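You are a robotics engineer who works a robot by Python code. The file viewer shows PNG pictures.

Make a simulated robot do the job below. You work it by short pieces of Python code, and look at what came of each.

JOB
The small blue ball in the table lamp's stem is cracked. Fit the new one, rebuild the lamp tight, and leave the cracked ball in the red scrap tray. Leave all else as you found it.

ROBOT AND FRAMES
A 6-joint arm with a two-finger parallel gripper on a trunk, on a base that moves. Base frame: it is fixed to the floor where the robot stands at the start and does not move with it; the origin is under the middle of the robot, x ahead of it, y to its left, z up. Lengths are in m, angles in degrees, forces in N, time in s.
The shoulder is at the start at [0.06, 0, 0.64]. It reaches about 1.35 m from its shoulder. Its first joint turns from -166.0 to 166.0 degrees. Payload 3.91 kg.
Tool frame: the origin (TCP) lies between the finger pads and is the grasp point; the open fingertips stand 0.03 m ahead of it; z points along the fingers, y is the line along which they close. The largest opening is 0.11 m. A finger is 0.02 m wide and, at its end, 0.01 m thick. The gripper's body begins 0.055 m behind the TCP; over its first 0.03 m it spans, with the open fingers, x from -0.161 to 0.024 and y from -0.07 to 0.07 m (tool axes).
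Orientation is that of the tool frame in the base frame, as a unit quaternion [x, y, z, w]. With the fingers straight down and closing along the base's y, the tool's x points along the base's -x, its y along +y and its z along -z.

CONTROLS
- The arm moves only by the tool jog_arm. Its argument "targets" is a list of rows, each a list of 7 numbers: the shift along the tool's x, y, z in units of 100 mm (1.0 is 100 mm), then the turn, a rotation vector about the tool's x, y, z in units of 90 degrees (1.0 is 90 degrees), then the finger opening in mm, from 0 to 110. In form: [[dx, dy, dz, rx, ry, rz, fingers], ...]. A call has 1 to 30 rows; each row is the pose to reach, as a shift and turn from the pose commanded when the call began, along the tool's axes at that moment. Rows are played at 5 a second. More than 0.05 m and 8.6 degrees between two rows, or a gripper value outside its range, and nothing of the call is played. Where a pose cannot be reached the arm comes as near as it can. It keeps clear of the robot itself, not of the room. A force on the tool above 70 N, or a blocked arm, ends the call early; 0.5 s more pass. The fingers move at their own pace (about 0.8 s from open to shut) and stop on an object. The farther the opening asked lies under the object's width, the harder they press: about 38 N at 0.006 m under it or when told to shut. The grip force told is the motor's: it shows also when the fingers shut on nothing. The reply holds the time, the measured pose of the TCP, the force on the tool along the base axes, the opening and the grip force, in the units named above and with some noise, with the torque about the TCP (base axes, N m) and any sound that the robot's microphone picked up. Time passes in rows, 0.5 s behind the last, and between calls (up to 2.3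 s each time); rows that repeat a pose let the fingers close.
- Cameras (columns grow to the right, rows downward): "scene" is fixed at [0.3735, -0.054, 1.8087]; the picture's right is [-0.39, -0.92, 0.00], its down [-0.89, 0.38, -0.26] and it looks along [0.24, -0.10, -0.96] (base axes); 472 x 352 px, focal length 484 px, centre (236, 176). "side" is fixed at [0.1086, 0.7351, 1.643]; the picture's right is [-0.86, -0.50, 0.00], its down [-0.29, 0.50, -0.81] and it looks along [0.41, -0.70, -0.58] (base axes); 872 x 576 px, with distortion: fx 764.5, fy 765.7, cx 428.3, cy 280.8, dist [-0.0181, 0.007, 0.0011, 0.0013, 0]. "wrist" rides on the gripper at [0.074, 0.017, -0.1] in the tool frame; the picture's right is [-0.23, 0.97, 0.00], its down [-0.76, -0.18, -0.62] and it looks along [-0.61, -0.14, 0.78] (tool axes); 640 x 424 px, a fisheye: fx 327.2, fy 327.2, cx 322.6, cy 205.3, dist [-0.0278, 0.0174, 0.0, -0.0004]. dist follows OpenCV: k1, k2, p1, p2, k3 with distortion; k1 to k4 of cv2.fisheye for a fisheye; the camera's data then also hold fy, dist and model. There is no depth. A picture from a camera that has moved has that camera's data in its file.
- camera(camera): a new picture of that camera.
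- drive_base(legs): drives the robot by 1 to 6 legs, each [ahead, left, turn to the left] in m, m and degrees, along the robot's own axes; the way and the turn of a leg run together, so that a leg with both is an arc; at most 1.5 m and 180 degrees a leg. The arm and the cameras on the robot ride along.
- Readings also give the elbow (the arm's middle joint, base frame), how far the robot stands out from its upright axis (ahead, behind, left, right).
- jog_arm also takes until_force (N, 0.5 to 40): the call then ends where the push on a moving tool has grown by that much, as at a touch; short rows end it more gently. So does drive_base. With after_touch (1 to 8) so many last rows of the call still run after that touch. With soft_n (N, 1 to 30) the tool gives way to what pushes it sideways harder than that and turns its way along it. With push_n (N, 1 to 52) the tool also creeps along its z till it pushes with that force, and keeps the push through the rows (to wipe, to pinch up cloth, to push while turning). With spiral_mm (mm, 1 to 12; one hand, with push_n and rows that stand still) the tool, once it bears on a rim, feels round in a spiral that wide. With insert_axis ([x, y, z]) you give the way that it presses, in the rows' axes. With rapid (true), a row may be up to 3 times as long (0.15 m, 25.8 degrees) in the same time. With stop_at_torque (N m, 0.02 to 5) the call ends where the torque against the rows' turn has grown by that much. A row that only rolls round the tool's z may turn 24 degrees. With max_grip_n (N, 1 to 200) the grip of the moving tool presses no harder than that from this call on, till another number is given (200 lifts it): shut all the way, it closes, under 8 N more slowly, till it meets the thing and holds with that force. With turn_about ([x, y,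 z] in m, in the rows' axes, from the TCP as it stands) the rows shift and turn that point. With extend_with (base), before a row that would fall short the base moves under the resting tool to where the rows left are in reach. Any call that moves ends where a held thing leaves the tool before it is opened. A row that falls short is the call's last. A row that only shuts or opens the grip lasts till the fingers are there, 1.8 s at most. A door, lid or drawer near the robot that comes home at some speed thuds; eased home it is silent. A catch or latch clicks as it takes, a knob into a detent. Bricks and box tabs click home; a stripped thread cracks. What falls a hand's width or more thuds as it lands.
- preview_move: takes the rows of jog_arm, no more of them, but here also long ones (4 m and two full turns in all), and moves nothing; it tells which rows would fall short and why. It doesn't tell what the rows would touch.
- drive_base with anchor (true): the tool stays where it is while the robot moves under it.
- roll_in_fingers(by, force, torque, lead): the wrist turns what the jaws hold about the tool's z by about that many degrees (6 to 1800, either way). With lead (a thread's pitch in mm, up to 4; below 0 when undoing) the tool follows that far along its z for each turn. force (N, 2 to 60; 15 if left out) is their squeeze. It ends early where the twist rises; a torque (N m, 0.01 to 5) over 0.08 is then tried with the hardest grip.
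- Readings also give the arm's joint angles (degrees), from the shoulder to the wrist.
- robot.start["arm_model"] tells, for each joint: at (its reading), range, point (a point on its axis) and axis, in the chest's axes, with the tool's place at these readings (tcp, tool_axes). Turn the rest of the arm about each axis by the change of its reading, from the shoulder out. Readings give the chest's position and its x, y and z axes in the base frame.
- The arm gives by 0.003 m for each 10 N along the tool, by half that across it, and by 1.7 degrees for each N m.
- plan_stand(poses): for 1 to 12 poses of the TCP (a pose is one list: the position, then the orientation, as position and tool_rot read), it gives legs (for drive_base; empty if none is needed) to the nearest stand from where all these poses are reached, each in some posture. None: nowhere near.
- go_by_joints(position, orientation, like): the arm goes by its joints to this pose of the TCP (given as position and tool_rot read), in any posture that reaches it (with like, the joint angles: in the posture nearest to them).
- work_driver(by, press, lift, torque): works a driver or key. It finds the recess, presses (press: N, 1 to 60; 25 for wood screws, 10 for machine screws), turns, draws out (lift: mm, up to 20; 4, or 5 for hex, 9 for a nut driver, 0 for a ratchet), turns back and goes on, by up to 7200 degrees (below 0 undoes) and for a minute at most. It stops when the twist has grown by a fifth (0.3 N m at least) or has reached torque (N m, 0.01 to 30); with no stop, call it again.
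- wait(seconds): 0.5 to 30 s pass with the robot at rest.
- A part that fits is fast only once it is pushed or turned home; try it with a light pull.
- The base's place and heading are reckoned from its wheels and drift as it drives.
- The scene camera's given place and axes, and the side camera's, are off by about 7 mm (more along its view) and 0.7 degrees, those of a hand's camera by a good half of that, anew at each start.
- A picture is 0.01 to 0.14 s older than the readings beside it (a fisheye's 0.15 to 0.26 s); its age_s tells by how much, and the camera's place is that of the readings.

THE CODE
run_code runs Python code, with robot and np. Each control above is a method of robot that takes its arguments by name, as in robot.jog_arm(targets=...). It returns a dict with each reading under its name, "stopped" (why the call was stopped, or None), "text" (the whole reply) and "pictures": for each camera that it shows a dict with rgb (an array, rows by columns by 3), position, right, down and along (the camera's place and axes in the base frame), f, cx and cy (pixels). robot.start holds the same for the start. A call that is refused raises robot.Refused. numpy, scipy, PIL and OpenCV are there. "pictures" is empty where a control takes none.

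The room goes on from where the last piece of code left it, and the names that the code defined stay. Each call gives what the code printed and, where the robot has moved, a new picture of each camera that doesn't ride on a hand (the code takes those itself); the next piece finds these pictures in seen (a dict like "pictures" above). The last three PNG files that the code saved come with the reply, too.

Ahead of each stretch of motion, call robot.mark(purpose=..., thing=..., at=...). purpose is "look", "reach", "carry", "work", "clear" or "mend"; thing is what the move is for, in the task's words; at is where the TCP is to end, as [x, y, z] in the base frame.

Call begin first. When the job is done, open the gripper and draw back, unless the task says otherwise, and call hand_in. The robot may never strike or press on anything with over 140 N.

Request:
begin()

```text
The code runs in /workdir/runs/start0.
t: 0.0
position: [0.1937, -0.5122, 0.9807]
tool_rot: [0.0, 1.0, 0.0, 0.001]
force: [-0.8, -0.2, -0.3]
wrist_torque: [-0.01, -0.02, 0.01]
gripper_width: 0.1101
gripper_force: 0.0
joint angles: [75.6, -6.4, 0.0, 106.2, 0.0, 80.1, -75.5]
elbow: [0.0554, 0.0193, 1.2352]
robot x, y, heading: [-0.0021, 0.0008, -0.2]
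stands out: [0.356, 0.305, 0.305, 0.582]
chest position: [0.0609, -0.0007, 0.6395]
chest axes: [[1.0, 0.0, -0.0013], [0.0, 1.0, 0.0015], [0.0013, -0.0015, 1.0]]
at 0 s; pictures: scene, side
```

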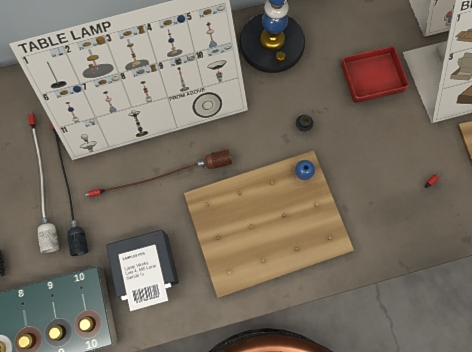

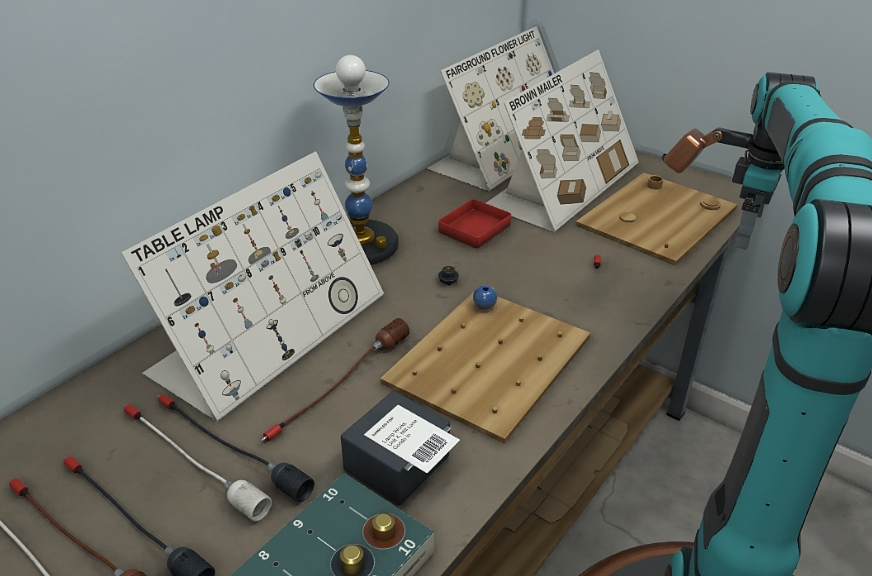

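```python
import cv2, json
from PIL import Image
print(robot.start.keys())
print(robot.start['text'])
print(robot.start['arm_model'])
P=robot.start['pictures']
for k,v in P.items():
    print(k,{a:b for a,b in v.items() if a!='rgb'})
def save(im,name,box=None,s=1):
    a=im['rgb'] if isinstance(im,dict) else im
    a=np.asarray(a).astype(np.uint8)
    if box: a=a[box[1]:box[3],box[0]:box[2]]
    a=cv2.resize(a,None,fx=s,fy=s,interpolation=cv2.INTER_CUBIC)
    Image.fromarray(a).save(name)
save(P['side'],'a.png',(280,40,440,290),5)
save(P['side'],'b.png',(110,140,400,430),4)
save(P['scene'],'c.png',(0,0,260,170),5)
```

```text
dict_keys(['stopped', 'text', 't', 'position', 'tool_rot', 'force', 'wrist_torque', 'gripper_width', 'gripper_force', 'joint angles', 'elbow', 'robot x, y, heading', 'stands out', 'chest position', 'chest axes', 'pictures', 'arm_model'])
t: 0.0
position: [0.1937, -0.5122, 0.9807]
tool_rot: [0.0, 1.0, 0.0, 0.001]
force: [-0.8, -0.2, -0.3]
wrist_torque: [-0.01, -0.02, 0.01]
gripper_width: 0.1101
gripper_force: 0.0
joint angles: [75.6, -6.4, 0.0, 106.2, 0.0, 80.1, -75.5]
elbow: [0.0554, 0.0193, 1.2352]
robot x, y, heading: [-0.0021, 0.0008, -0.2]
stands out: [0.356, 0.305, 0.305, 0.582]
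chest position: [0.0609, -0.0007, 0.6395]
chest axes: [[1.0, 0.0, -0.0013], [0.0, 1.0, 0.0015], [0.0013, -0.0015, 1.0]]
{'at': [75.55, -6.41, 0.0, 106.21, 0.02, 80.13, -75.54], 'range': [[-164.0, 164.0], [-84.0, 118.0], [0.0, 0.0], [2.0, 147.0], [-164.0, 164.0], [-115.0, 115.0], [-172.0, 172.0]], 'point': [[-0.0007, 0.0007, -0.1494], [-0.0009, 0.001, 0.0006], [-0.006, 0.0205, 0.1773], [-0.0067, 0.0215, 0.5948], [0.0383, -0.1532, 0.6109], [0.1299, -0.5084, 0.5483], [0.13, -0.5086, 0.4783]], 'axis': [[0.0013, -0.0015, -1.0], [0.9684, 0.2495, 0.0009], [0.0, 0.0, 0.0], [0.9684, 0.2495, 0.0009], [0.2461, -0.9545, -0.1683], [0.9684, 0.2495, 0.0013], [0.002, -0.0027, -1.0]], 'slides': [False, False, False, False, False, False, False], 'tcp': [0.1303, -0.5089, 0.3433], 'tool_axes': [[-1.0, 0.0002, -0.002], [0.0002, 1.0, -0.0027], [0.002, -0.0027, -1.0]]}
scene {'position': array([ 0.3735, -0.054 ,  1.8087]), 'right': array([-0.3919, -0.92  ,  0.    ]), 'down': array([-0.8873,  0.378 , -0.2643]), 'along': array([ 0.2432, -0.1036, -0.9644]), 'f': 483.6, 'cx': 236.0, 'cy': 176.0, 'age_s': 0.041}
wrist {'position': array([ 0.1197, -0.4957,  1.0809]), 'right': array([2.278e-01, 9.737e-01, 5.000e-04]), 'down': array([ 0.7616, -0.1785,  0.6231]), 'along': array([ 0.6068, -0.1416, -0.7822]), 'f': 327.2, 'cx': 322.6, 'cy': 205.3, 'fy': 327.2, 'dist': array([-0.0278,  0.0174,  0.    , -0.0004]), 'model': 'fisheye', 'age_s': 0.232}
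side {'position': array([0.1086, 0.7351, 1.643 ]), 'right': array([-0.8633, -0.5047,  0.    ]), 'down': array([-0.2929,  0.5011, -0.8143]), 'along': array([ 0.411 , -0.703 , -0.5804]), 'f': 764.5, 'cx': 428.3, 'cy': 280.8, 'fy': 765.7, 'dist': array([-0.0181,  0.007 ,  0.0011,  0.0013,  0.    ]), 'model': 'radial', 'age_s': 0.043}
at 0 s; pictures: a.png, b.png, c.png
```

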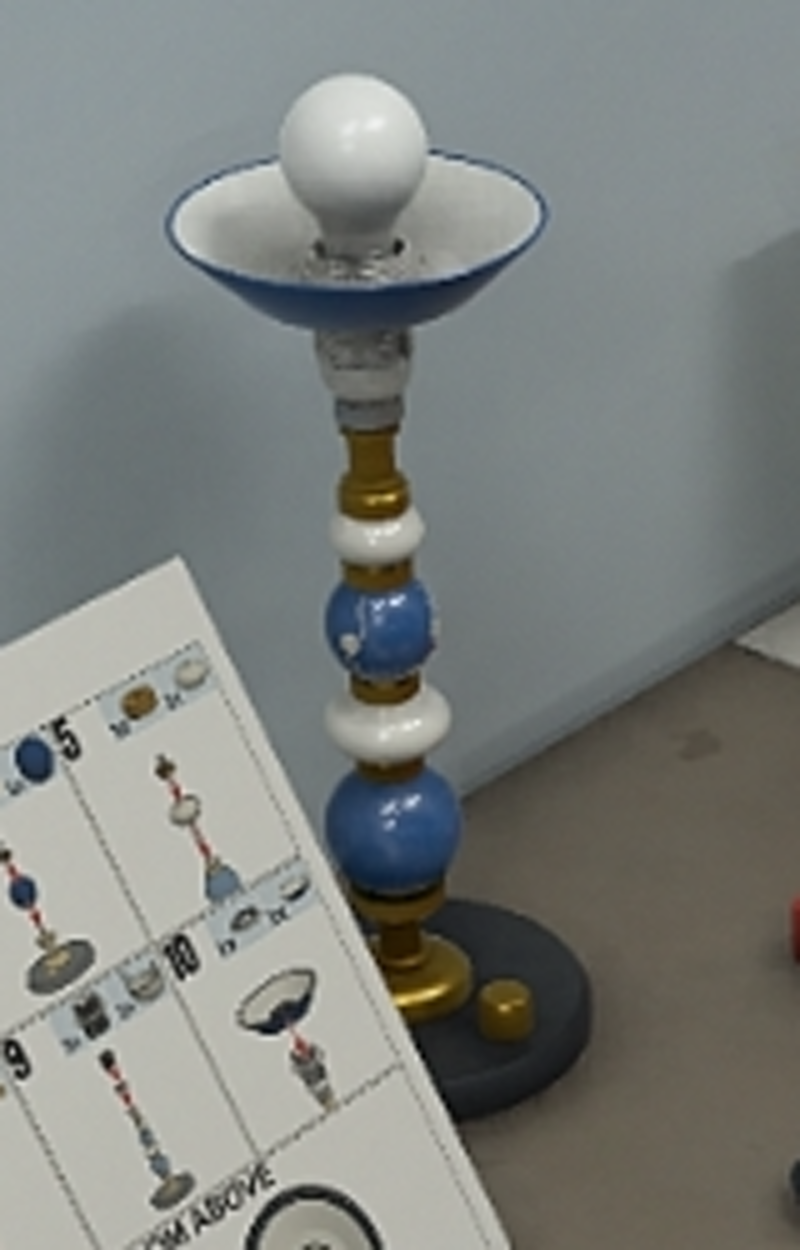

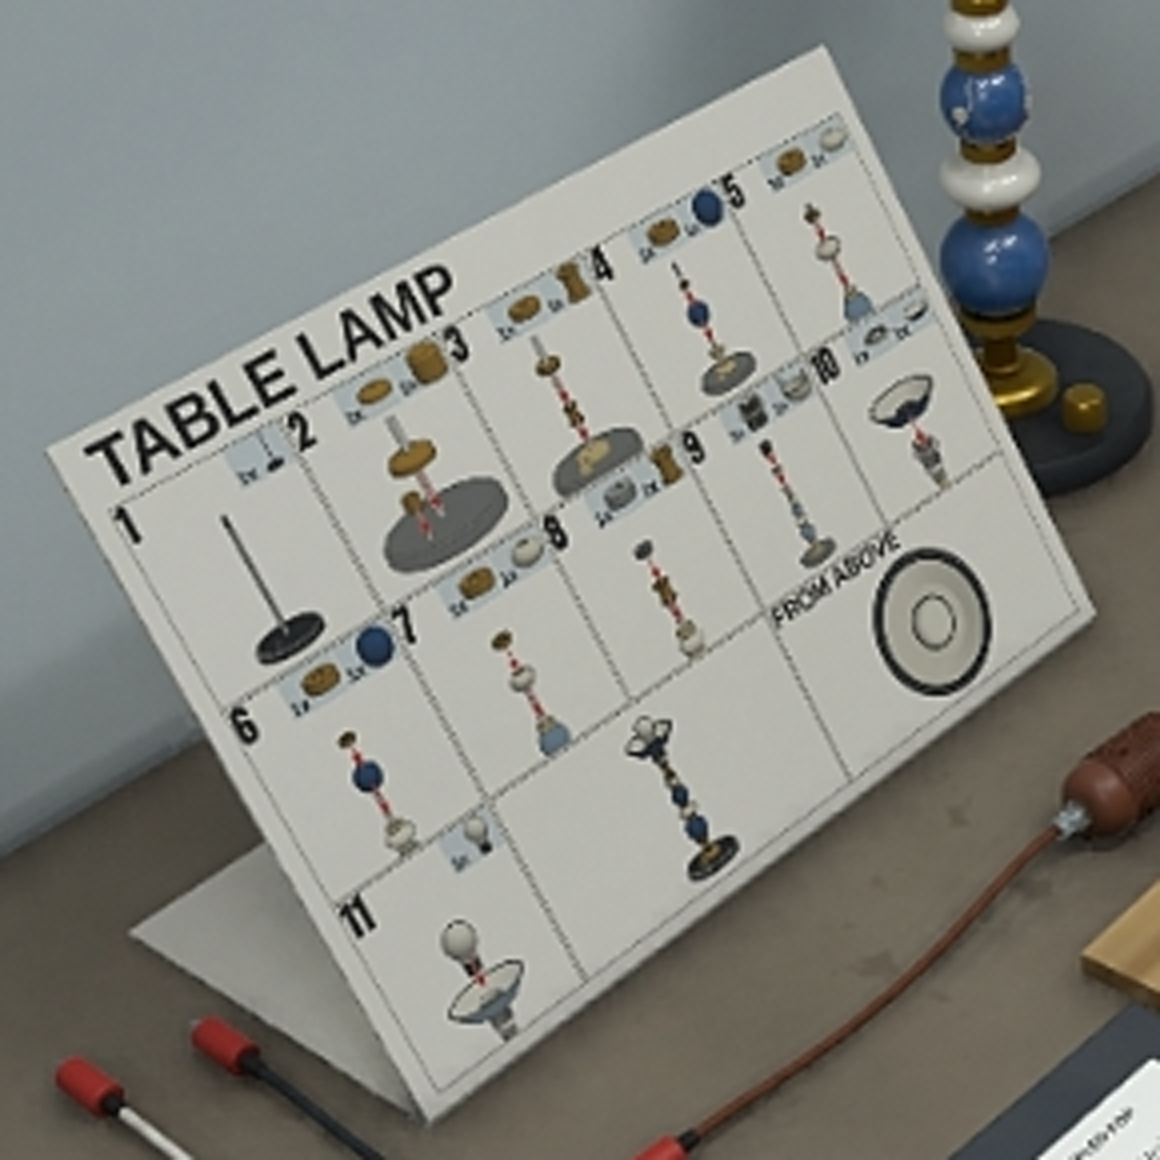

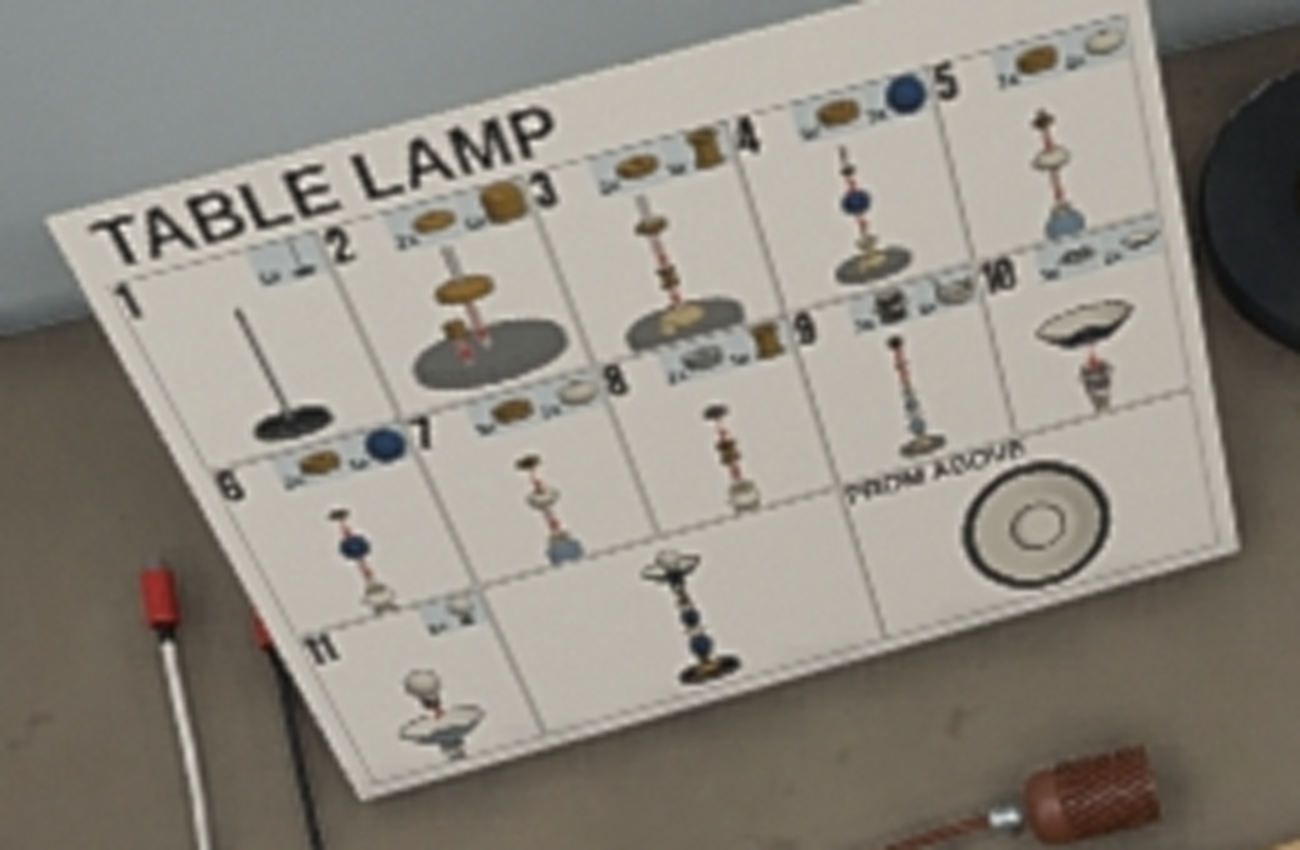

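```python
def avg(cam,n=8):
    L=[robot.camera(camera=cam) for i in range(n)]
    L=[l['pictures'][cam] if 'pictures' in l else l for l in L]
    d=dict(L[-1]); d['rgb']=np.mean([l['rgb'].astype(float) for l in L],0)
    return d
r=robot.camera(camera='wrist'); print(r.keys(), r['text'])
S0=avg('side',12); C0=avg('scene',12); W0=avg('wrist',3)
def save(im,name,box=None,s=1,g=1.0):
    a=im['rgb'] if isinstance(im,dict) else im
    a=np.asarray(a).astype(np.float32)
    if box: a=a[box[1]:box[3],box[0]:box[2]]
    a=cv2.resize(a,None,fx=s,fy=s,interpolation=cv2.INTER_LANCZOS4)
    a=255*(np.clip(a,0,255)/255)**g
    Image.fromarray(np.clip(a,0,255).astype(np.uint8)).save(name)
save(S0,'a.png',(305,45,405,205),8)
save(C0,'b.png',(170,0,472,310),4)
save(W0,'c.png',None,2)
```

```text
dict_keys(['stopped', 'text', 'taken', 'pictures']) taken
at 0 s; pictures: a.png, b.png, c.png
```

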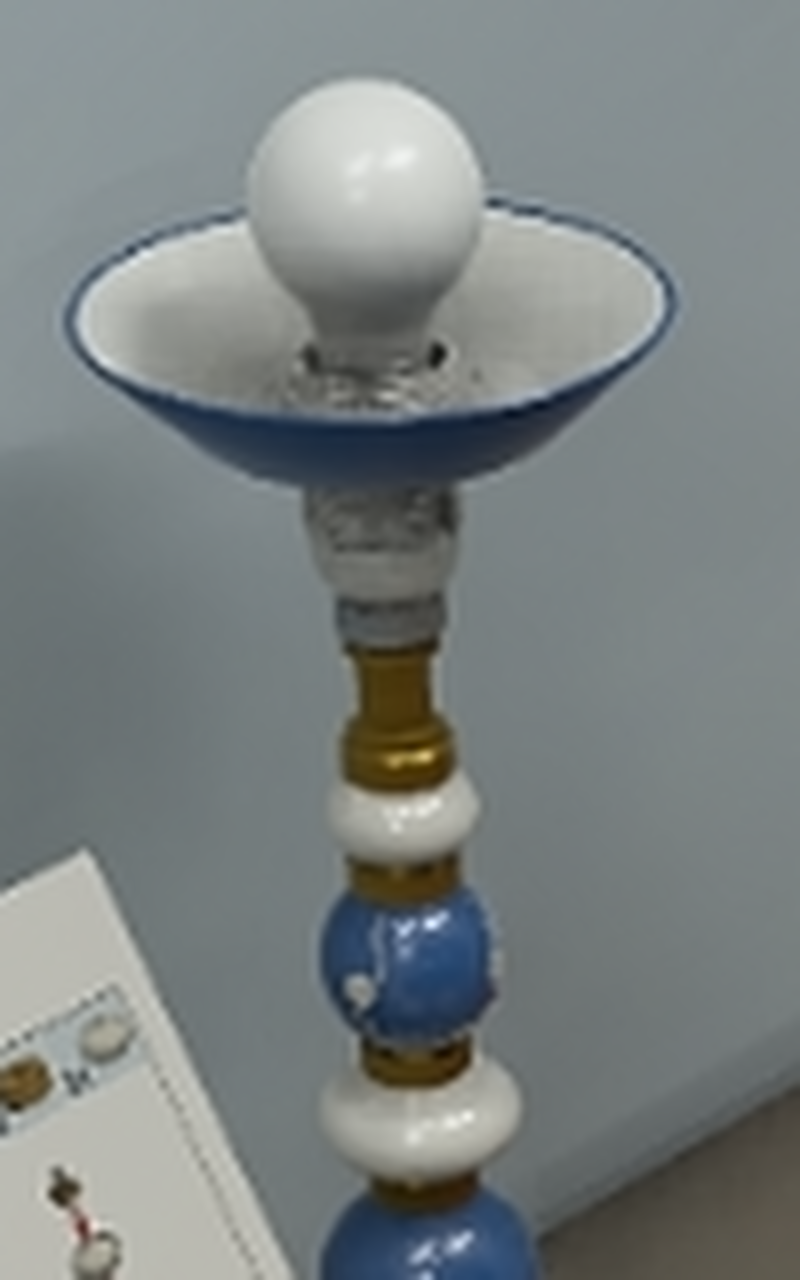

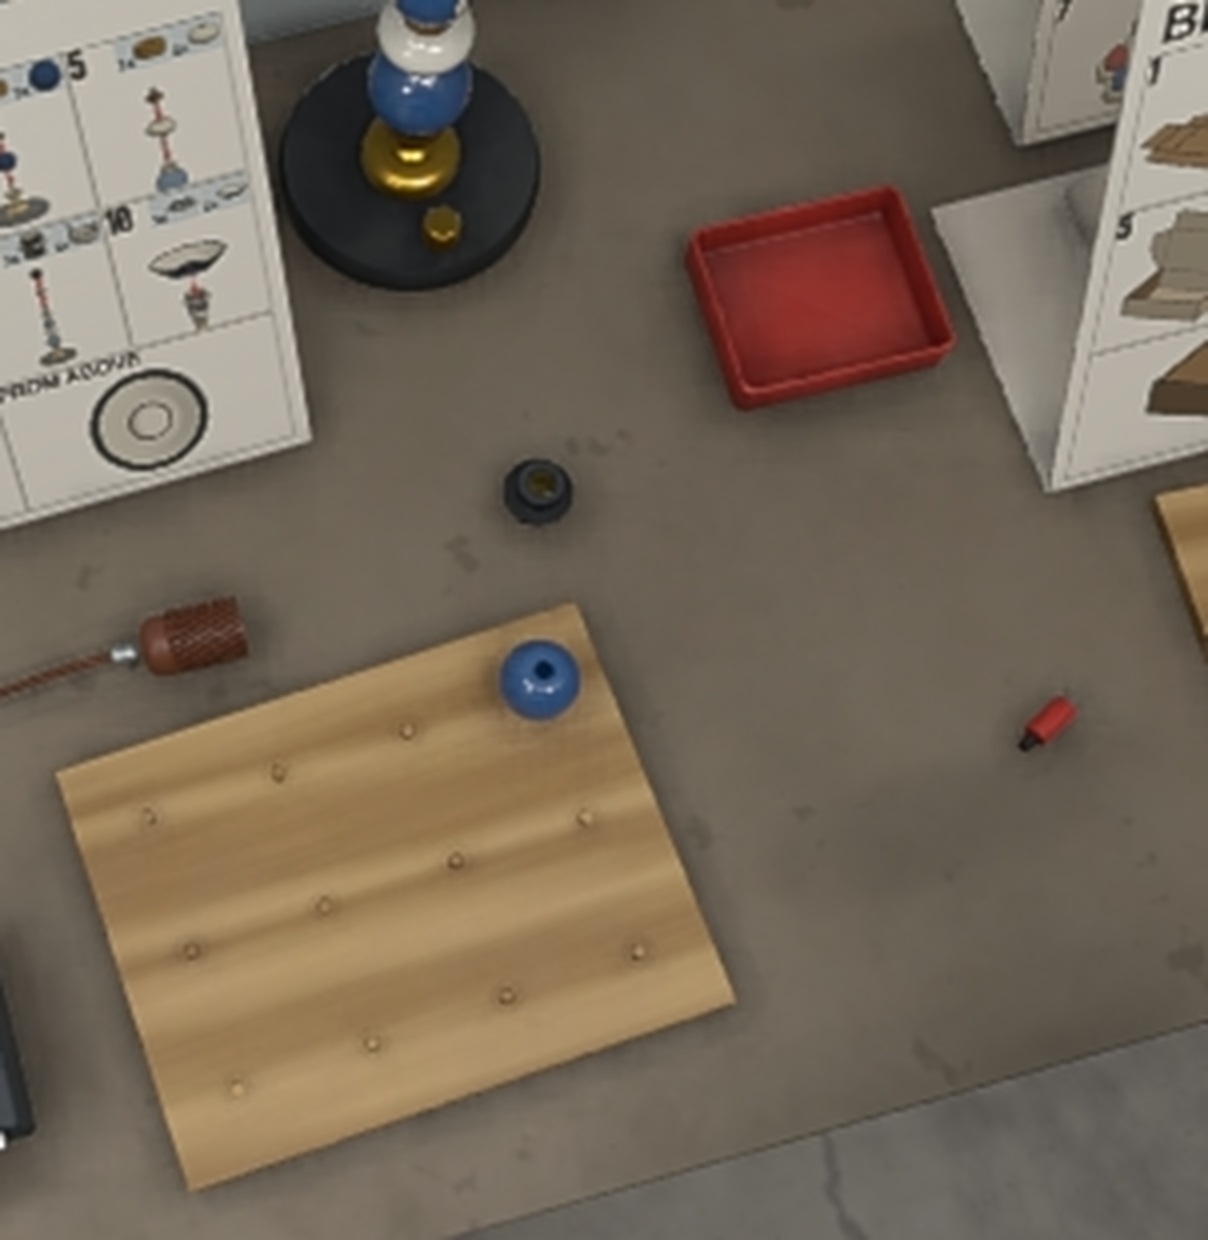

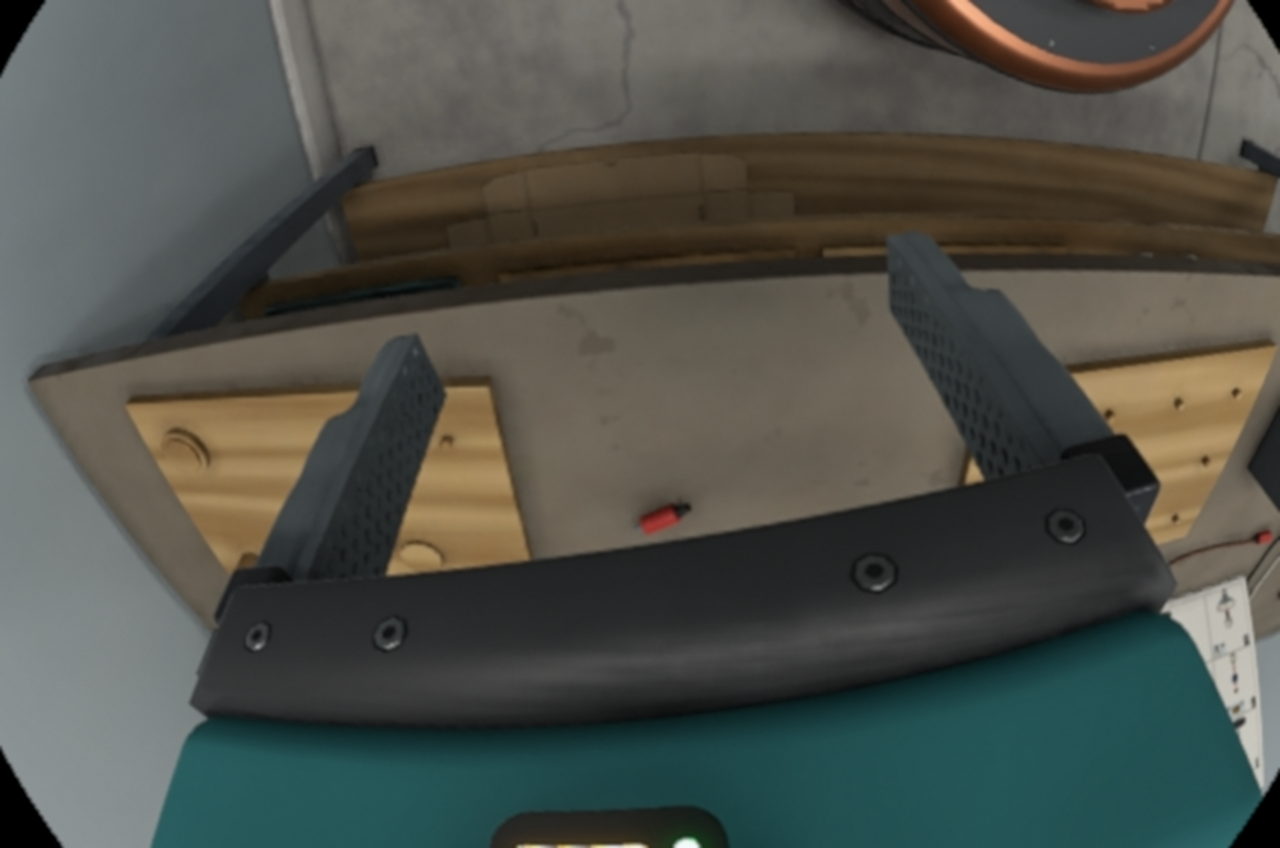

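```python
from scipy.spatial.transform import Rotation as Rot
from scipy.optimize import least_squares
def camR(c): 
    R=np.stack([c['right'],c['down'],c['along']],1).astype(float)
    U,_,V=np.linalg.svd(R); return U@V
def proj(c,X):
    X=np.atleast_2d(np.asarray(X,float)); p=(X-c['position'])@camR(c)
    fy=c.get('fy',c['f']); m=c.get('model')
    if m=='fisheye':
        r=np.hypot(p[:,0],p[:,1]); th=np.arctan2(r,p[:,2]); k=c['dist']
        td=th*(1+k[0]*th**2+k[1]*th**4+k[2]*th**6+k[3]*th**8)
        x=p[:,0]/np.maximum(r,1e-12)*td; y=p[:,1]/np.maximum(r,1e-12)*td
    else:
        x=p[:,0]/p[:,2]; y=p[:,1]/p[:,2]
        if m=='radial':
            k1,k2,p1,p2,k3=c['dist']; r2=x*x+y*y; f=1+k1*r2+k2*r2*r2+k3*r2**3
            x,y=x*f+2*p1*x*y+p2*(r2+2*x*x), y*f+p1*(r2+2*y*y)+2*p2*x*y
    return np.stack([c['f']*x+c['cx'],fy*y+c['cy']],1).squeeze()
def ray(c,uv):
    fy=c.get('fy',c['f']); m=c.get('model')
    x=(uv[0]-c['cx'])/c['f']; y=(uv[1]-c['cy'])/fy
    if m=='fisheye':
        td=np.hypot(x,y); th=td; k=c['dist']
        for i in range(20): th=td/(1+k[0]*th**2+k[1]*th**4+k[2]*th**6+k[3]*th**8)
        d=np.array([x/max(td,1e-12)*np.sin(th),y/max(td,1e-12)*np.sin(th),np.cos(th)])
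    else:
        if m=='radial':
            K=np.array([[1,0,0],[0,1,0],[0,0,1.]])
            x,y=cv2.undistortPoints(np.array([[[x,y]]],float),K,np.array(c['dist'],float)).ravel()
        d=np.array([x,y,1.]); d/=np.linalg.norm(d)
    return camR(c)@d
def atz(c,uv,z):
    d=ray(c,uv); return c['position']+d*(z-c['position'][2])/d[2]
def tri(*obs):
    A=np.zeros((3,3)); b=np.zeros(3)
    for c,uv in obs:
        d=ray(c,uv); M=np.eye(3)-np.outer(d,d); A+=M; b+=M@c['position']
    X=np.linalg.solve(A,b)
    e=[np.linalg.norm(np.cross(X-c['position'],ray(c,uv))) for c,uv in obs]
    return X,np.round(e,4)
np.set_printoptions(precision=4,suppress=True,linewidth=150)
save(S0,'a.png',(370,260,600,450),5)
save(S0,'b.png',(650,60,872,330),4)
save(S0,'c.png',(320,170,530,310),6)
```

```text
at 0 s; pictures: a.png, b.png, c.png
```

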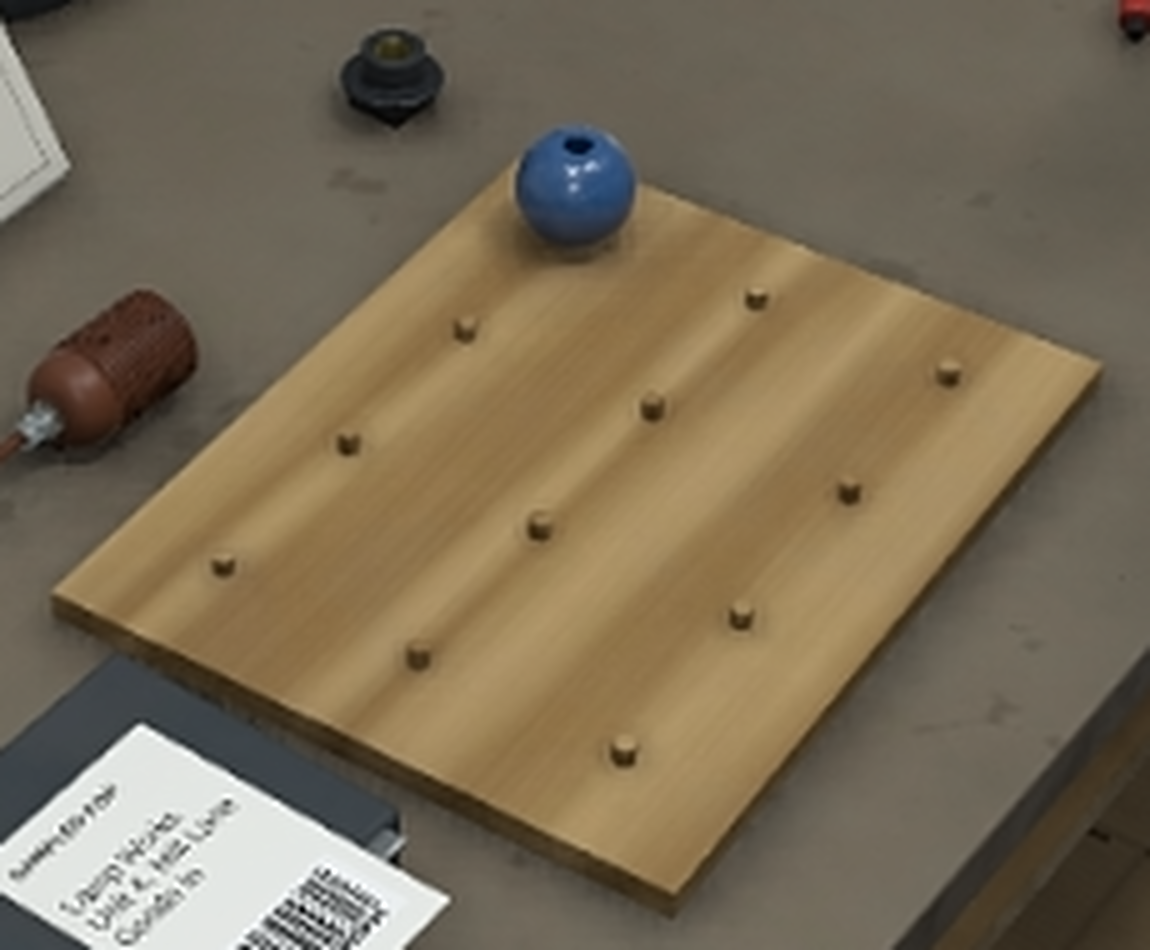

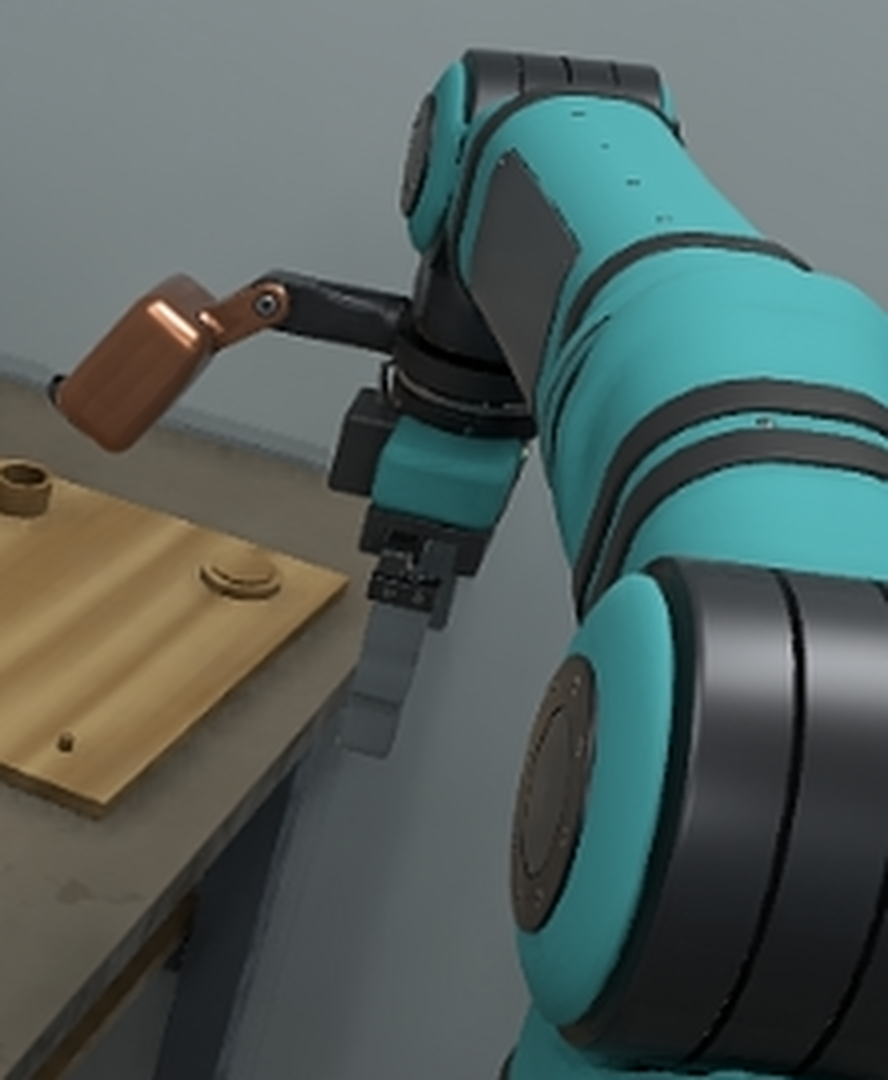

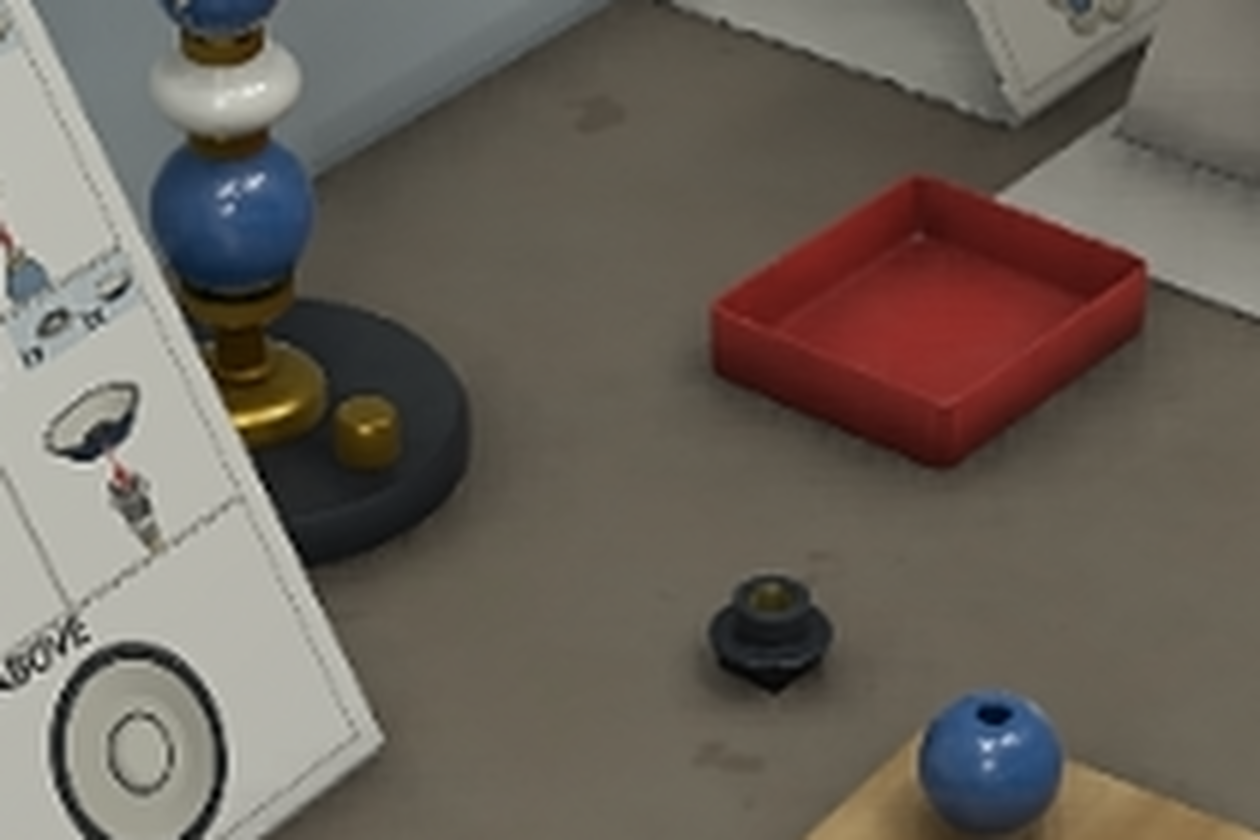

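```python
def px(u,v,box,s): return np.array([box[0]+(u+0.5)/s-0.5, box[1]+(v+0.5)/s-0.5])
sb=lambda u,v: px(u,v,(370,260),5)
cb=lambda u,v: px(u,v,(170,0),4)
sc=lambda u,v: px(u,v,(320,170),6)
pegS=[(224,562),(348,440),(465,324),None,(419,652),(540,522),(652,403),(757,294),(624,745),(741,612),(849,487),(948,369)]
pegC=[(149,817),(279,772),(407,730),None,(192,950),(325,905),(456,860),(585,817),(238,1088),(373,1043),(507,995),(638,951)]
PG={}
for i,(a,b) in enumerate(zip(pegS,pegC)):
    if a: 
        X,e=tri((S0,sb(*a)),(C0,cb(*b))); PG[i]=X; print(i,X,e)
print('ball',tri((S0,sb(576,185)),(C0,cb(540,680))))
print('ballhole',tri((S0,sb(578,145)),(C0,cb(543,669))))
print('black top',tri((S0,sb(393,48)),(C0,cb(541,483))))
for a,b in [((53,596),(56,773)),((675,895),(192,1190)),((1101,365),(735,1001))]:
    print('board',tri((S0,sb(*a)),(C0,cb(*b))))
for a,b in [((714,306),(690,240)),((918,177),(893,188)),((1145,262),(953,343)),((946,402),(742,398))]:
    print('tray',tri((S0,sc(*a)),(C0,cb(*b))))
print('knob',tri((S0,sc(367,412)),(C0,cb(443,222))))
print('bigball',tri((S0,sc(233,212)),(C0,cb(421,85))))
print('white',tri((S0,sc(227,88)),(C0,cb(426,35))))
print('card corner',tri((S0,sc(383,742)),(C0,cb(311,439))))
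```

```text
0 [ 0.6064 -0.0801  0.7732] [0.0052 0.0052]
1 [ 0.6016 -0.1555  0.7735] [0.005 0.005]
2 [ 0.5951 -0.2295  0.7767] [0.005 0.005]
4 [ 0.5291 -0.074   0.7746] [0.0046 0.0046]
5 [ 0.5234 -0.1492  0.7757] [0.0047 0.0047]
6 [ 0.518  -0.2243  0.7763] [0.0047 0.0047]
7 [ 0.5119 -0.2987  0.7769] [0.0045 0.0045]
8 [ 0.4522 -0.0685  0.7762] [0.0045 0.0045]
9 [ 0.446  -0.1432  0.776 ] [0.0047 0.0047]
10 [ 0.4408 -0.2192  0.7754] [0.0043 0.0043]
11 [ 0.4348 -0.2929  0.7779] [0.0046 0.0046]
ball (array([ 0.5891, -0.3051,  0.7929]), array([0.0052, 0.0052]))
ballhole (array([ 0.5896, -0.3048,  0.8114]), array([0.0046, 0.0046]))
black top (array([ 0.6954, -0.3567,  0.7866]), array([0.0054, 0.0054]))
board (array([ 0.6507, -0.0423,  0.7672]), array([0.005, 0.005]))
board (array([ 0.4137, -0.0263,  0.7682]), array([0.0043, 0.0043]))
board (array([ 0.3907, -0.3302,  0.7718]), array([0.0045, 0.0045]))
tray (array([ 0.7979, -0.4997,  0.7922]), array([0.0062, 0.0062]))
tray (array([ 0.7827, -0.6274,  0.7877]), array([0.0055, 0.0055]))
tray (array([ 0.68  , -0.6106,  0.7899]), array([0.0059, 0.0059]))
tray (array([ 0.6954, -0.4814,  0.7946]), array([0.0058, 0.0058]))
knob (array([ 0.8625, -0.3705,  0.797 ]), array([0.0057, 0.0057]))
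bigball (array([ 0.9173, -0.3756,  0.857 ]), array([0.0065, 0.0065]))
white (array([ 0.916 , -0.3741,  0.9058]), array([0.0061, 0.0061]))
card corner (array([ 0.7806, -0.2522,  0.7622]), array([0.0054, 0.0054]))
at 0 s; pictures: none, as the robot has not moved
```

```python
def rectify(c,center,z0,z1,hw,s=4000):
    # vertical plane through lamp axis facing camera
    d=np.array(center)-c['position'][:2]; d/=np.linalg.norm(d); r=np.array([d[1],-d[0]])
    zs=np.arange(z1,z0,-1/s); us=np.arange(-hw,hw,1/s)
    U,Z=np.meshgrid(us,zs)
    X=np.stack([center[0]+U*r[0],center[1]+U*r[1],Z],-1).reshape(-1,3)
    uv=proj(c,X).reshape(U.shape+(2,)).astype(np.float32)
    im=cv2.remap(np.asarray(c['rgb'],np.float32),uv[...,0],uv[...,1],cv2.INTER_LANCZOS4)
    im=np.ascontiguousarray(np.clip(im,0,255).astype(np.uint8))
    for z in np.arange(np.ceil(z0*100)/100,z1,0.01):
        y=int((z1-z)*s); cv2.line(im,(0,y),(25,y),(255,255,0),1); cv2.putText(im,'%.2f'%z,(28,y+4),0,0.45,(255,255,0),1)
    for u in np.arange(-np.floor(hw*100)/100,hw,0.01):
        x=int((u+hw)*s); cv2.line(im,(x,0),(x,15),(255,255,0),1)
    x=int(hw*s); im[::6,x]=(255,0,0)
    return im
A=atz(S0,sc(233,212),0.857); print(A)
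Image.fromarray(rectify(S0,A[:2],0.98,1.28,0.1)).save('a.png')
Image.fromarray(rectify(S0,A[:2],0.74,1.04,0.1)).save('b.png')
# card rectify
print(tri((S0,(124,252)),(C0,(10,43))), tri((S0,(216.5,420)),(C0,(73,159.5))))
```

```text
[ 0.9251 -0.3764  0.857 ]
(array([0.9725, 0.1454, 1.0191]), array([0.0047, 0.0047])) (array([0.826 , 0.162 , 0.7585]), array([0.0067, 0.0067]))
at 0 s; pictures: a.png, b.png
```

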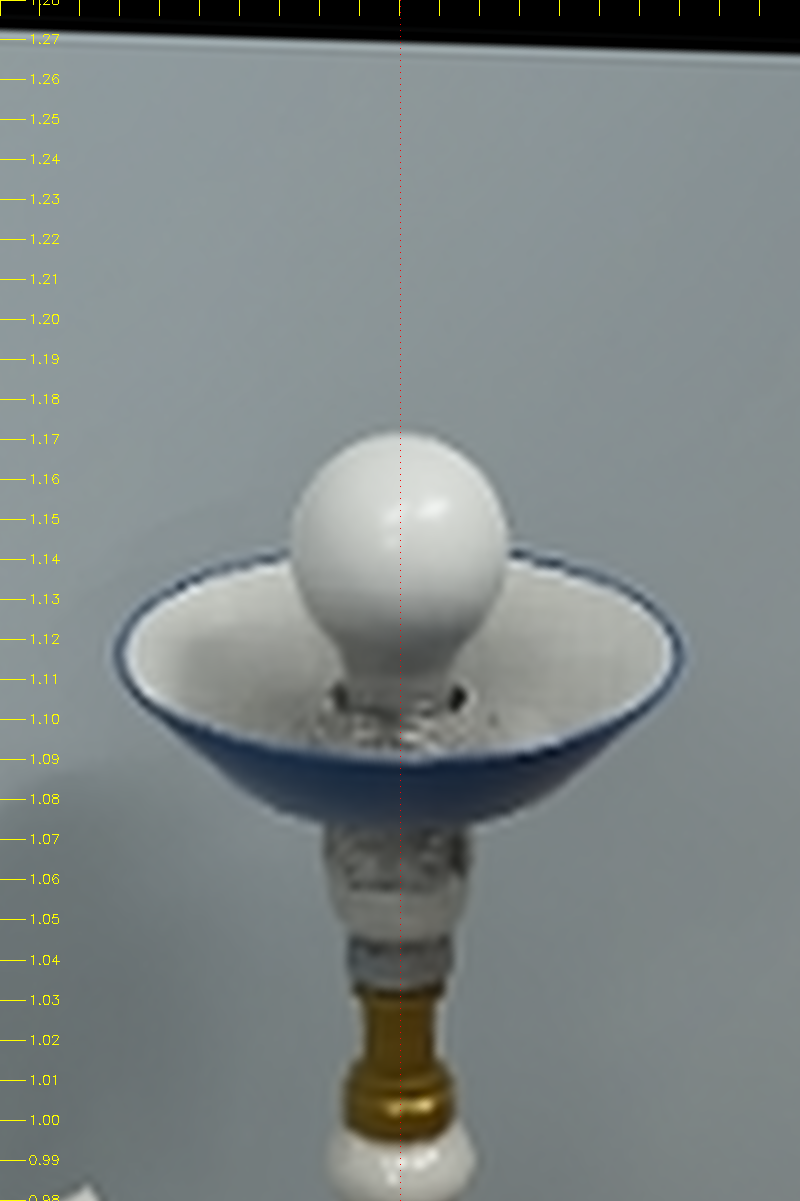

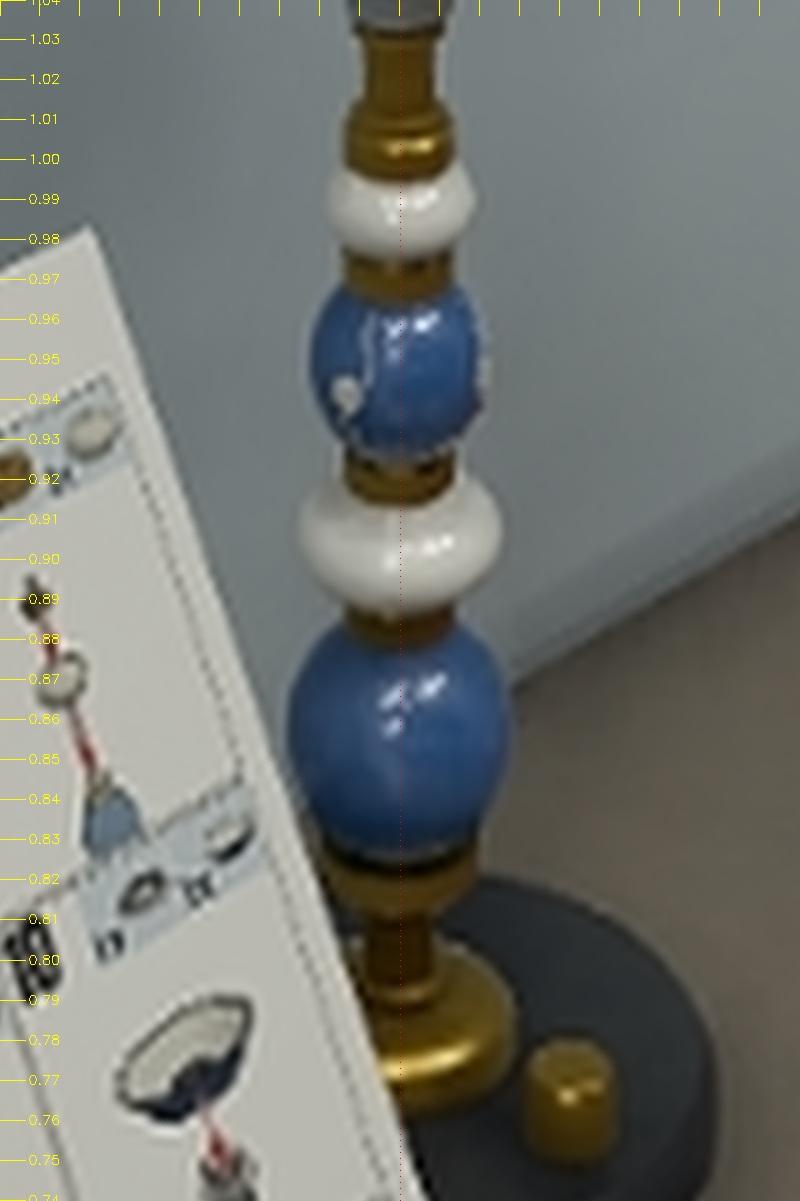

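```python
save(S0,'a.png',(565,155,750,275),7)
def flat(c,quad,W=1400,H=1000):
    M=cv2.getPerspectiveTransform(np.float32([[0,0],[W,0],[W,H],[0,H]]),np.float32(quad))
    return cv2.warpPerspective(np.asarray(c['rgb'],np.float32),M,(W,H),flags=cv2.INTER_LANCZOS4|cv2.WARP_INVERSE_MAP)
f1=flat(S0,[(122,252),(316,151),(384,293.5),(216.5,420.5)])
save(f1,'b.png')
save(W0,'c.png',(40,160,290,310),5)
for n,uv in dict(cup=(654,181),disc=(627.5,216),step=(710,203),peg=(666.5,245)).items(): print(n,atz(S0,uv,0.775))
for uv in [(576,223),(676,260),(738,203)]: print(atz(S0,uv,0.768))
```

```text
cup [ 0.4641 -0.945   0.775 ]
disc [ 0.4664 -0.7536  0.775 ]
step [ 0.3221 -0.9057  0.775 ]
peg [ 0.3577 -0.6798  0.775 ]
[ 0.5577 -0.6787  0.768 ]
[ 0.3267 -0.6449  0.768 ]
[ 0.268  -0.9519  0.768 ]
at 0 s; pictures: a.png, b.png, c.png
```

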